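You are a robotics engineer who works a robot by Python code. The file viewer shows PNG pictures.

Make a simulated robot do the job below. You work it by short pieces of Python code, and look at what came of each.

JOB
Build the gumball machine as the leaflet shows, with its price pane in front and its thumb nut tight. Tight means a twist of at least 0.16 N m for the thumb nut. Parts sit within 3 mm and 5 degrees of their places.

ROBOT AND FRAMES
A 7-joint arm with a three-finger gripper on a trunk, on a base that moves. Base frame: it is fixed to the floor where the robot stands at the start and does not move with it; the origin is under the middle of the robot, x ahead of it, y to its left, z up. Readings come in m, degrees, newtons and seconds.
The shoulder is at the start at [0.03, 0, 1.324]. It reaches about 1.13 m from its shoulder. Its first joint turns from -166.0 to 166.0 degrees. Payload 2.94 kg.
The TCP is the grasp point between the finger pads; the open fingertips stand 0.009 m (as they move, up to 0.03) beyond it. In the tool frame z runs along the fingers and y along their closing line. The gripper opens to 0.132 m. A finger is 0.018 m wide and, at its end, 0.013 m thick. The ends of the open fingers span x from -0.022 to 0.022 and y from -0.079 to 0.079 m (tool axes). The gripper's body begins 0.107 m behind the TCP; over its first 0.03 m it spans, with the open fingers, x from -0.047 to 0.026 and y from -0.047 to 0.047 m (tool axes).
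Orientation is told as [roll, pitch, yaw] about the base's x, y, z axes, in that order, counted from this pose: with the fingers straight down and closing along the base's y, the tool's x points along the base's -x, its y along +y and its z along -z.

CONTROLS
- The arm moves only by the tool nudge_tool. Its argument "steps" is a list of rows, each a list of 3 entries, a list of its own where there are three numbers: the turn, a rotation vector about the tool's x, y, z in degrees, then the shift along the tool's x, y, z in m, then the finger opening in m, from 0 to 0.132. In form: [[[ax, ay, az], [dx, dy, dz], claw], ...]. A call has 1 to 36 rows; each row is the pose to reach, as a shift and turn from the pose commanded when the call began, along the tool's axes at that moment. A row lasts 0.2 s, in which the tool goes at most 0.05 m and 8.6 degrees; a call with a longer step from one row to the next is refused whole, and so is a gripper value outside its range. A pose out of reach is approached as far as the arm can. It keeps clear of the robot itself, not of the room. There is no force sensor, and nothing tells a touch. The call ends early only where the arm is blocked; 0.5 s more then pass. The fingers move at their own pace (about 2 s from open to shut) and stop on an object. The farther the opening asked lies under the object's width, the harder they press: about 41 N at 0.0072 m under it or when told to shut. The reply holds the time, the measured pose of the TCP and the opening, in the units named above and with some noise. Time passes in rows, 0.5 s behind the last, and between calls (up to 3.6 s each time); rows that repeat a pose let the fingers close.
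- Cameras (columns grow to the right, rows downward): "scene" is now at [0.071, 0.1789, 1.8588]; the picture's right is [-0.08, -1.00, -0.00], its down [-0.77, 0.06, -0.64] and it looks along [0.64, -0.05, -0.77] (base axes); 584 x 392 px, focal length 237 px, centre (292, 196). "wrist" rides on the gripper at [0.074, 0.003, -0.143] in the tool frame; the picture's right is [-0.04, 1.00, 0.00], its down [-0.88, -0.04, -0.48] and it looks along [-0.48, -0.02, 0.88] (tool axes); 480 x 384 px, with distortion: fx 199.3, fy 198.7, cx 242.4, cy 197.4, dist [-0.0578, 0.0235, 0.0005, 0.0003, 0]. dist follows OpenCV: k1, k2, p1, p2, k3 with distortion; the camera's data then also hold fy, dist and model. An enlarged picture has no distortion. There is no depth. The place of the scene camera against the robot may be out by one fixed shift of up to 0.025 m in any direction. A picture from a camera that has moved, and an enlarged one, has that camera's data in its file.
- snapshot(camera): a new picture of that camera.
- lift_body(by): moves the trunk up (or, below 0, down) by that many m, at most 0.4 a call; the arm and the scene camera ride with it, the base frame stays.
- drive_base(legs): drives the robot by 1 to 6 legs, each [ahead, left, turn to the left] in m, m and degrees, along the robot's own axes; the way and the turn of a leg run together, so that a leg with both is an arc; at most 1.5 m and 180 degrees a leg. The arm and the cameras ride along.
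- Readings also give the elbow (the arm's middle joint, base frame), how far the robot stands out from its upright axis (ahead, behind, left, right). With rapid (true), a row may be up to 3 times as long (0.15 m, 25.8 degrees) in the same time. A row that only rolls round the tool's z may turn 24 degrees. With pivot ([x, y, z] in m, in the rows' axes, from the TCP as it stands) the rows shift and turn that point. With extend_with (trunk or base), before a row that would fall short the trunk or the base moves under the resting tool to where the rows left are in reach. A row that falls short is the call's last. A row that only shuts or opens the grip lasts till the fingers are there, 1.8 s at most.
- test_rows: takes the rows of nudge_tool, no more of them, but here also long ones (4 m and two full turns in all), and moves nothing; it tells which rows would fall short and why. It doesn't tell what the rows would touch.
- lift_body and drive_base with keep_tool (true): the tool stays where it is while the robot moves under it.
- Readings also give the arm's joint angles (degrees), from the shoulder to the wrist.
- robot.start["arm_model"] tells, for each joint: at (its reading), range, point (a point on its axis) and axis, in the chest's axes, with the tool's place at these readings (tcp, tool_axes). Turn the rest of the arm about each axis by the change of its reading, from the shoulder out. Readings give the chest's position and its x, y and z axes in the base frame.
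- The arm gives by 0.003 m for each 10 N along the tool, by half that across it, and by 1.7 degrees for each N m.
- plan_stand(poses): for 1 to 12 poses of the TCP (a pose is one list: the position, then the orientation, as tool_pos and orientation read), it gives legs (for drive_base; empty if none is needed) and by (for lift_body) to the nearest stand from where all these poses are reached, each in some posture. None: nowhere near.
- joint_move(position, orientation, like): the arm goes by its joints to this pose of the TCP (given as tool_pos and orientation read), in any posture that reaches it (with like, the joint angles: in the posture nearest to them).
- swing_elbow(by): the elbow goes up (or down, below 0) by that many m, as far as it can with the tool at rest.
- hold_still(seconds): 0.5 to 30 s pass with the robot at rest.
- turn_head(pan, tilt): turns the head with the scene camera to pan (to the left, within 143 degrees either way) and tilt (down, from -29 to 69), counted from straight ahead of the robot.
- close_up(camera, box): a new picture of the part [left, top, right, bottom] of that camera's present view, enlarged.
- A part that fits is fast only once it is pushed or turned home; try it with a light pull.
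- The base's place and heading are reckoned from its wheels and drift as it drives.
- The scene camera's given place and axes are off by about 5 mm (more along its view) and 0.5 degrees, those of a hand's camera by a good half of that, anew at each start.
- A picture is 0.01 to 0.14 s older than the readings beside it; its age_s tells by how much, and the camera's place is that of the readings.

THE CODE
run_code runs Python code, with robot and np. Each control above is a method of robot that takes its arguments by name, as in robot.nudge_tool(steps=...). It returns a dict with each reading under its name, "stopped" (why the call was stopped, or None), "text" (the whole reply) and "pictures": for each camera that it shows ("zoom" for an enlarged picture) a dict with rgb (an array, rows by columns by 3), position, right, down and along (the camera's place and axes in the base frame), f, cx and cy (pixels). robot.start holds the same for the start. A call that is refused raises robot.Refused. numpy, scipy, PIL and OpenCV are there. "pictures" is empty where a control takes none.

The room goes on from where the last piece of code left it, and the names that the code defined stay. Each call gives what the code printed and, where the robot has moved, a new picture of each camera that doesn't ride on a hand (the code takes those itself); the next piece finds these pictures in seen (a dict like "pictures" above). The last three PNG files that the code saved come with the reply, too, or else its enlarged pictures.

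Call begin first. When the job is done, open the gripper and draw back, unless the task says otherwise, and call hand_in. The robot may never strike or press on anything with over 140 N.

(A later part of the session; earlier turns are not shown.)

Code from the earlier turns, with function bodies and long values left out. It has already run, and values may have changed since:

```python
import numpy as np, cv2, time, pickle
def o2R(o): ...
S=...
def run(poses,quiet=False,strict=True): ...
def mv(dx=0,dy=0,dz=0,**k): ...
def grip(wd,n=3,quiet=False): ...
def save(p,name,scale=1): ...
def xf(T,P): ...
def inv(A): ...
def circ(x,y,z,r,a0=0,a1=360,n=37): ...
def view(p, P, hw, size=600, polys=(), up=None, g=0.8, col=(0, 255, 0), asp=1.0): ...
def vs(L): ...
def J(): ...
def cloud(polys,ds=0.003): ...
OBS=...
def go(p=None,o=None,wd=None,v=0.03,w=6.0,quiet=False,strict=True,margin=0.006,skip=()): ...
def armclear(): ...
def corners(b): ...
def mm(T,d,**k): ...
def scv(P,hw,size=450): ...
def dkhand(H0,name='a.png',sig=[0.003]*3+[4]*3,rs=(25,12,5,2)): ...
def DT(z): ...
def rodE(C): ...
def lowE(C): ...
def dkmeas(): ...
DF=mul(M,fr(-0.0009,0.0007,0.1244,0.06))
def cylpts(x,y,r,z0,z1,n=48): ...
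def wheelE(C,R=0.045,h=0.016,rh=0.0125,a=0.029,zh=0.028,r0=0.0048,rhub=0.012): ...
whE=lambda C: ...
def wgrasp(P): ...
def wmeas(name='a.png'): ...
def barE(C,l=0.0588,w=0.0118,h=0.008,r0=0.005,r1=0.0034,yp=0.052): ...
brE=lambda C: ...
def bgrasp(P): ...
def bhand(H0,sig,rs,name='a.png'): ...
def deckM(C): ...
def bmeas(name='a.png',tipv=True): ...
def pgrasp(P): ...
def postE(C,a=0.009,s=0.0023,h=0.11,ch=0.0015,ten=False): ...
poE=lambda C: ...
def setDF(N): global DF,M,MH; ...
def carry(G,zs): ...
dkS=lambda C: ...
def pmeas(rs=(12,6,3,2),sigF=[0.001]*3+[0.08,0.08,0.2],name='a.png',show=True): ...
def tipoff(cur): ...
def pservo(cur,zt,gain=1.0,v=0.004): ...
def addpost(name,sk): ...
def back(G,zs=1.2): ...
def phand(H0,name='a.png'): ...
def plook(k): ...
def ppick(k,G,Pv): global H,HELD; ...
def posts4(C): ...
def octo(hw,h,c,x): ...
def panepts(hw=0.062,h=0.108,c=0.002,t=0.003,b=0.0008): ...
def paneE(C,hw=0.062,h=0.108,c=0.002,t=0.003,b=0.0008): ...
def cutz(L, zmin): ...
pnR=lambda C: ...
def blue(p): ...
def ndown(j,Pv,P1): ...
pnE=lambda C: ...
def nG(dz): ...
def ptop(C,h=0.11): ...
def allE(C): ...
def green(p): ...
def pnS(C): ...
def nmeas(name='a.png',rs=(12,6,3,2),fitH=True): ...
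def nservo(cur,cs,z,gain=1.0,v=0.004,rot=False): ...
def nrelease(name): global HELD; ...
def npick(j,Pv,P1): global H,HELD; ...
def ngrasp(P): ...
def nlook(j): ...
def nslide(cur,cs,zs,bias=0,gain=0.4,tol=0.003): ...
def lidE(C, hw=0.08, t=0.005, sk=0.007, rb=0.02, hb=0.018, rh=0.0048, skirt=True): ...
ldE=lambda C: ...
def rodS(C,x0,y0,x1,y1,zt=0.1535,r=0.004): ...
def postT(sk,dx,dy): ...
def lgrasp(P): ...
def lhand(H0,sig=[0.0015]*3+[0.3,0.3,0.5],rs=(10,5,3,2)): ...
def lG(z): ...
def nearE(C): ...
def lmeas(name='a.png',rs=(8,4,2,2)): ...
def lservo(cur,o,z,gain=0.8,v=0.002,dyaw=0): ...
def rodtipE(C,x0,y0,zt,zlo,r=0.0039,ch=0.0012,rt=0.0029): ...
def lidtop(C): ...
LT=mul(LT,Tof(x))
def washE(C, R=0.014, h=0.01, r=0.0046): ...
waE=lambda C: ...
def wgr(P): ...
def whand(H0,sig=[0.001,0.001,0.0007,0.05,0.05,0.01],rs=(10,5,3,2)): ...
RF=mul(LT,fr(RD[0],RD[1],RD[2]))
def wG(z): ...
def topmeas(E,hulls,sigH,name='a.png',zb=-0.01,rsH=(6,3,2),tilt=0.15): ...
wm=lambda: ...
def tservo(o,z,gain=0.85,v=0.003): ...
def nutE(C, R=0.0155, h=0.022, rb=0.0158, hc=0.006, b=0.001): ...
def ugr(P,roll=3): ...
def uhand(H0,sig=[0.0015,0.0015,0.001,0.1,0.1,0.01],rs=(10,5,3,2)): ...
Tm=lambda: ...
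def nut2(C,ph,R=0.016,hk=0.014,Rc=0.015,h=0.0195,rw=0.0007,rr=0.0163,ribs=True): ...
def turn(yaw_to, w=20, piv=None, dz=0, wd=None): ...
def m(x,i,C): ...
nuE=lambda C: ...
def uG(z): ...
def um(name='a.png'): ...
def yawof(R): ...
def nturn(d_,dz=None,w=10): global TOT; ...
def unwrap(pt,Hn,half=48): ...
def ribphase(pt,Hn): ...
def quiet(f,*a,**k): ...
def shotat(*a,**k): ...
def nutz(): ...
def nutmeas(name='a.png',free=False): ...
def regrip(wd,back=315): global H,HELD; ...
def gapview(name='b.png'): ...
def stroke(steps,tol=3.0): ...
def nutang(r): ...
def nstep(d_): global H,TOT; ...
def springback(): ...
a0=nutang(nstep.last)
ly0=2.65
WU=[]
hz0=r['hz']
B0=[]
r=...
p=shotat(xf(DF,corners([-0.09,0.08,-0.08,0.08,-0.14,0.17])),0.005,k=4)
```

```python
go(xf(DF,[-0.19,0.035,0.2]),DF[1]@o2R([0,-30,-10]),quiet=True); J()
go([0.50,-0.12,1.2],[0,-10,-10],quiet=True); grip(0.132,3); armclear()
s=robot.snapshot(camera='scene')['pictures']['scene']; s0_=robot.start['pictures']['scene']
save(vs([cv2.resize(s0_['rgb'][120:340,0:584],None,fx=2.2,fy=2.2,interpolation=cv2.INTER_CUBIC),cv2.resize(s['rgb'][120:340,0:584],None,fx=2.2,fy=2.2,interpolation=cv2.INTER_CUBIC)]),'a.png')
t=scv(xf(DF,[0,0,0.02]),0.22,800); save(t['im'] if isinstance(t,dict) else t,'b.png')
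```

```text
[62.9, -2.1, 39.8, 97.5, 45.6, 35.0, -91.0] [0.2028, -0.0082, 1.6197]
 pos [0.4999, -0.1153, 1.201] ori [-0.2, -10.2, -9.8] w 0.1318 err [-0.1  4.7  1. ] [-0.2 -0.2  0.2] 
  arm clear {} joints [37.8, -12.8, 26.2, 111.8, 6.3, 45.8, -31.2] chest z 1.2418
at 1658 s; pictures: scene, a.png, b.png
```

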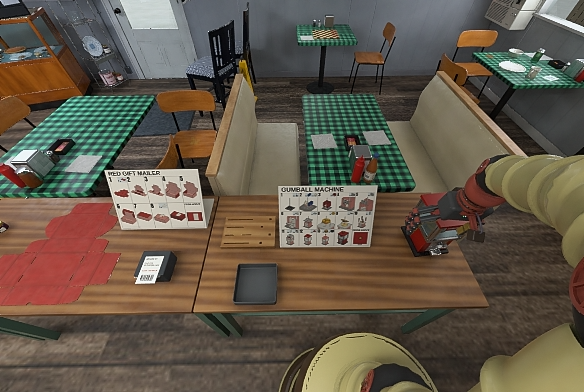

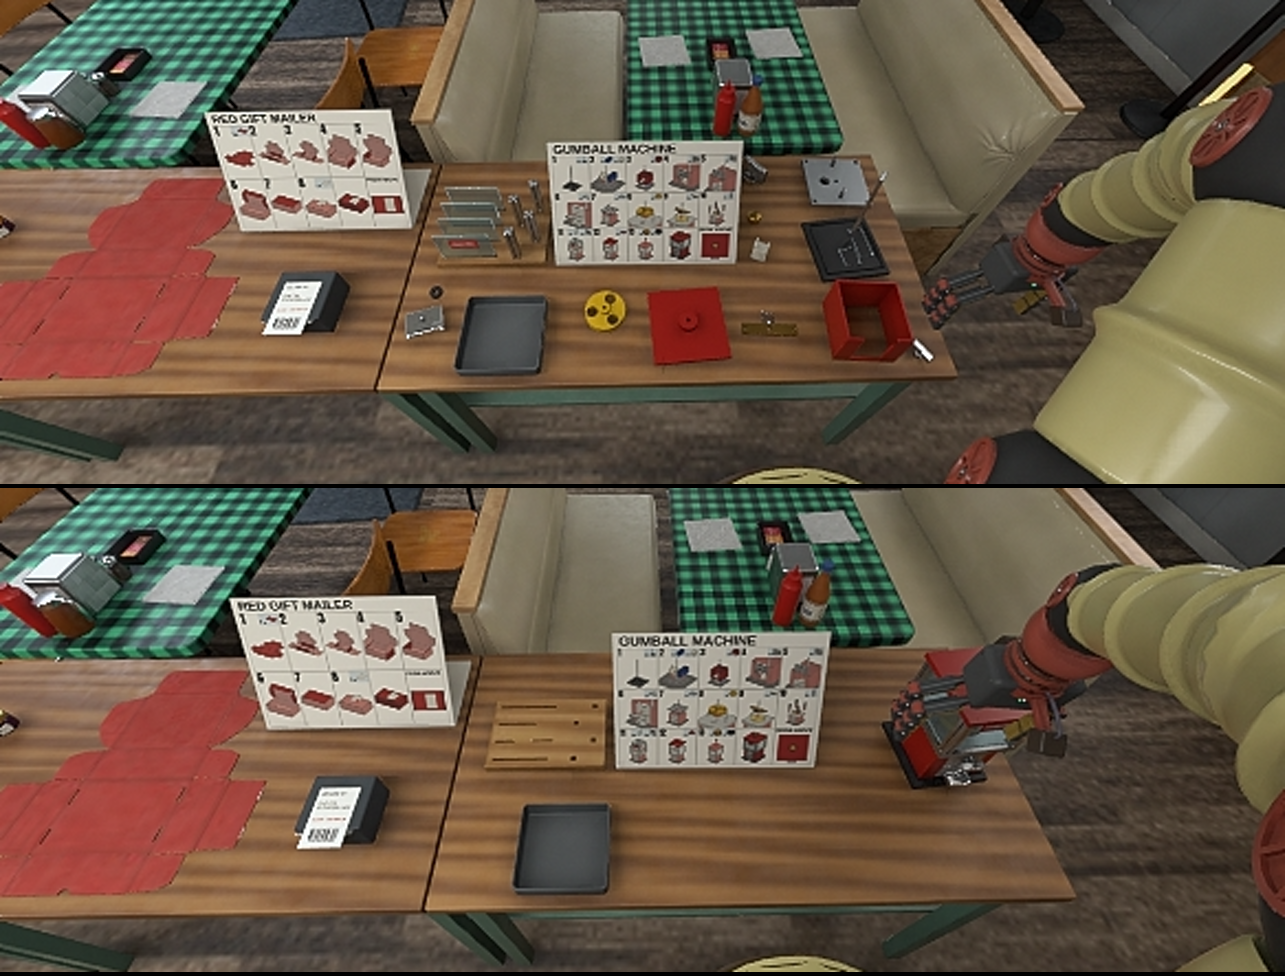

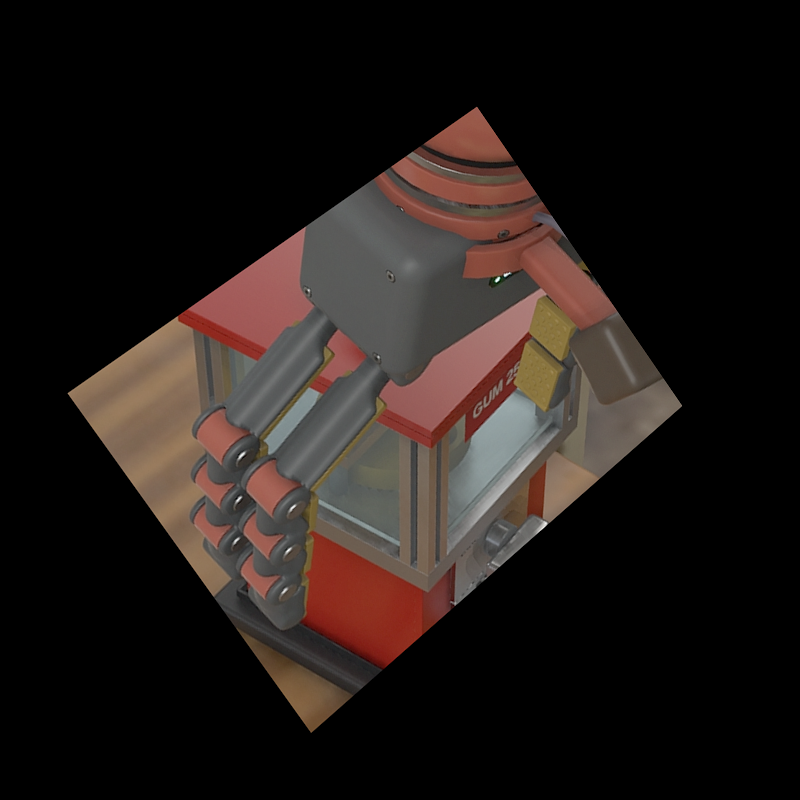

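```python
go([0.50,0.22,1.2],[0,-10,10]); robot.hold_still(seconds=2.0)
t=scv(xf(DF,[0,0,0.02]),0.22,900); save(t['im'] if isinstance(t,dict) else t,'b.png'); print(S.r['width'])
```

```text
pos [0.5014, 0.224, 1.2009] ori [-0.2, -10.0, 9.7] w 0.1318 err [1.4 4.  0.9] [-0.2 -0.  -0.3] 
0.1318
at 1663 s; pictures: scene, b.png
```

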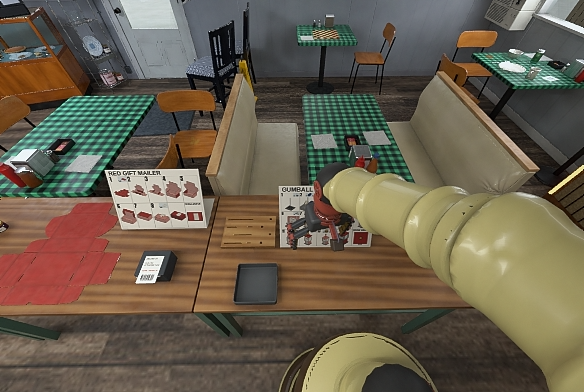

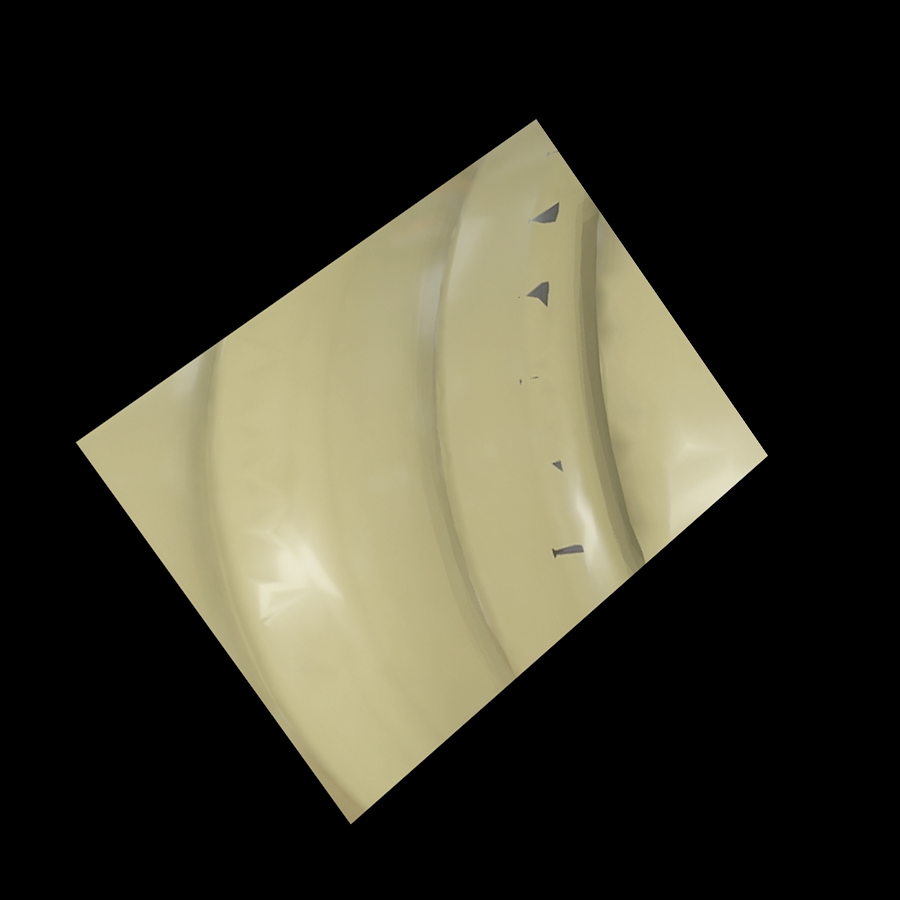

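```python
go([0.68,0.48,1.15],[0,-10,10]); armclear()
t=scv(xf(DF,[0,0,0.02]),0.22,900); save(t['im'] if isinstance(t,dict) else t,'b.png')
```

```text
pos [0.68, 0.4838, 1.147] ori [-0.3, -9.9, 9.7] w 0.1318 err [ 0.   3.8 -3. ] [-0.3  0.  -0.4] 
  arm clear {} joints [-33.2, 15.3, 23.7, 83.9, -5.7, 47.8, 27.7] chest z 1.2432
at 1666 s; pictures: scene, b.png
```

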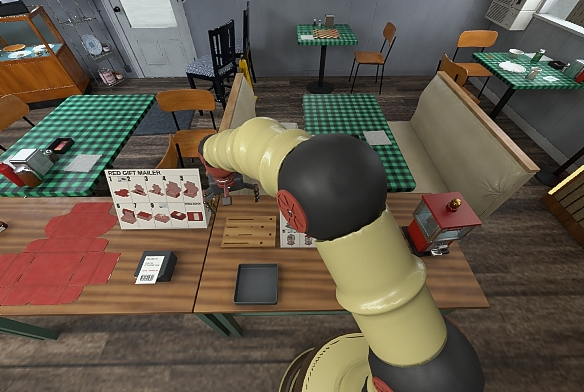

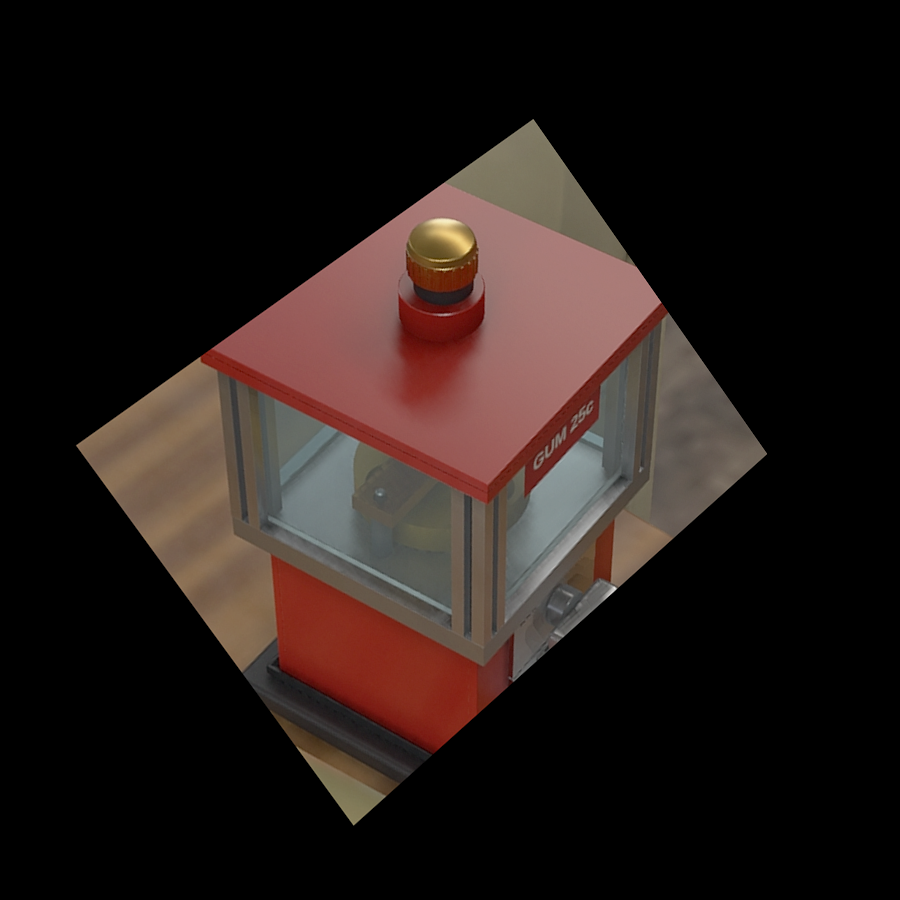

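Request:
hand_in()

```text
Handed in.
```

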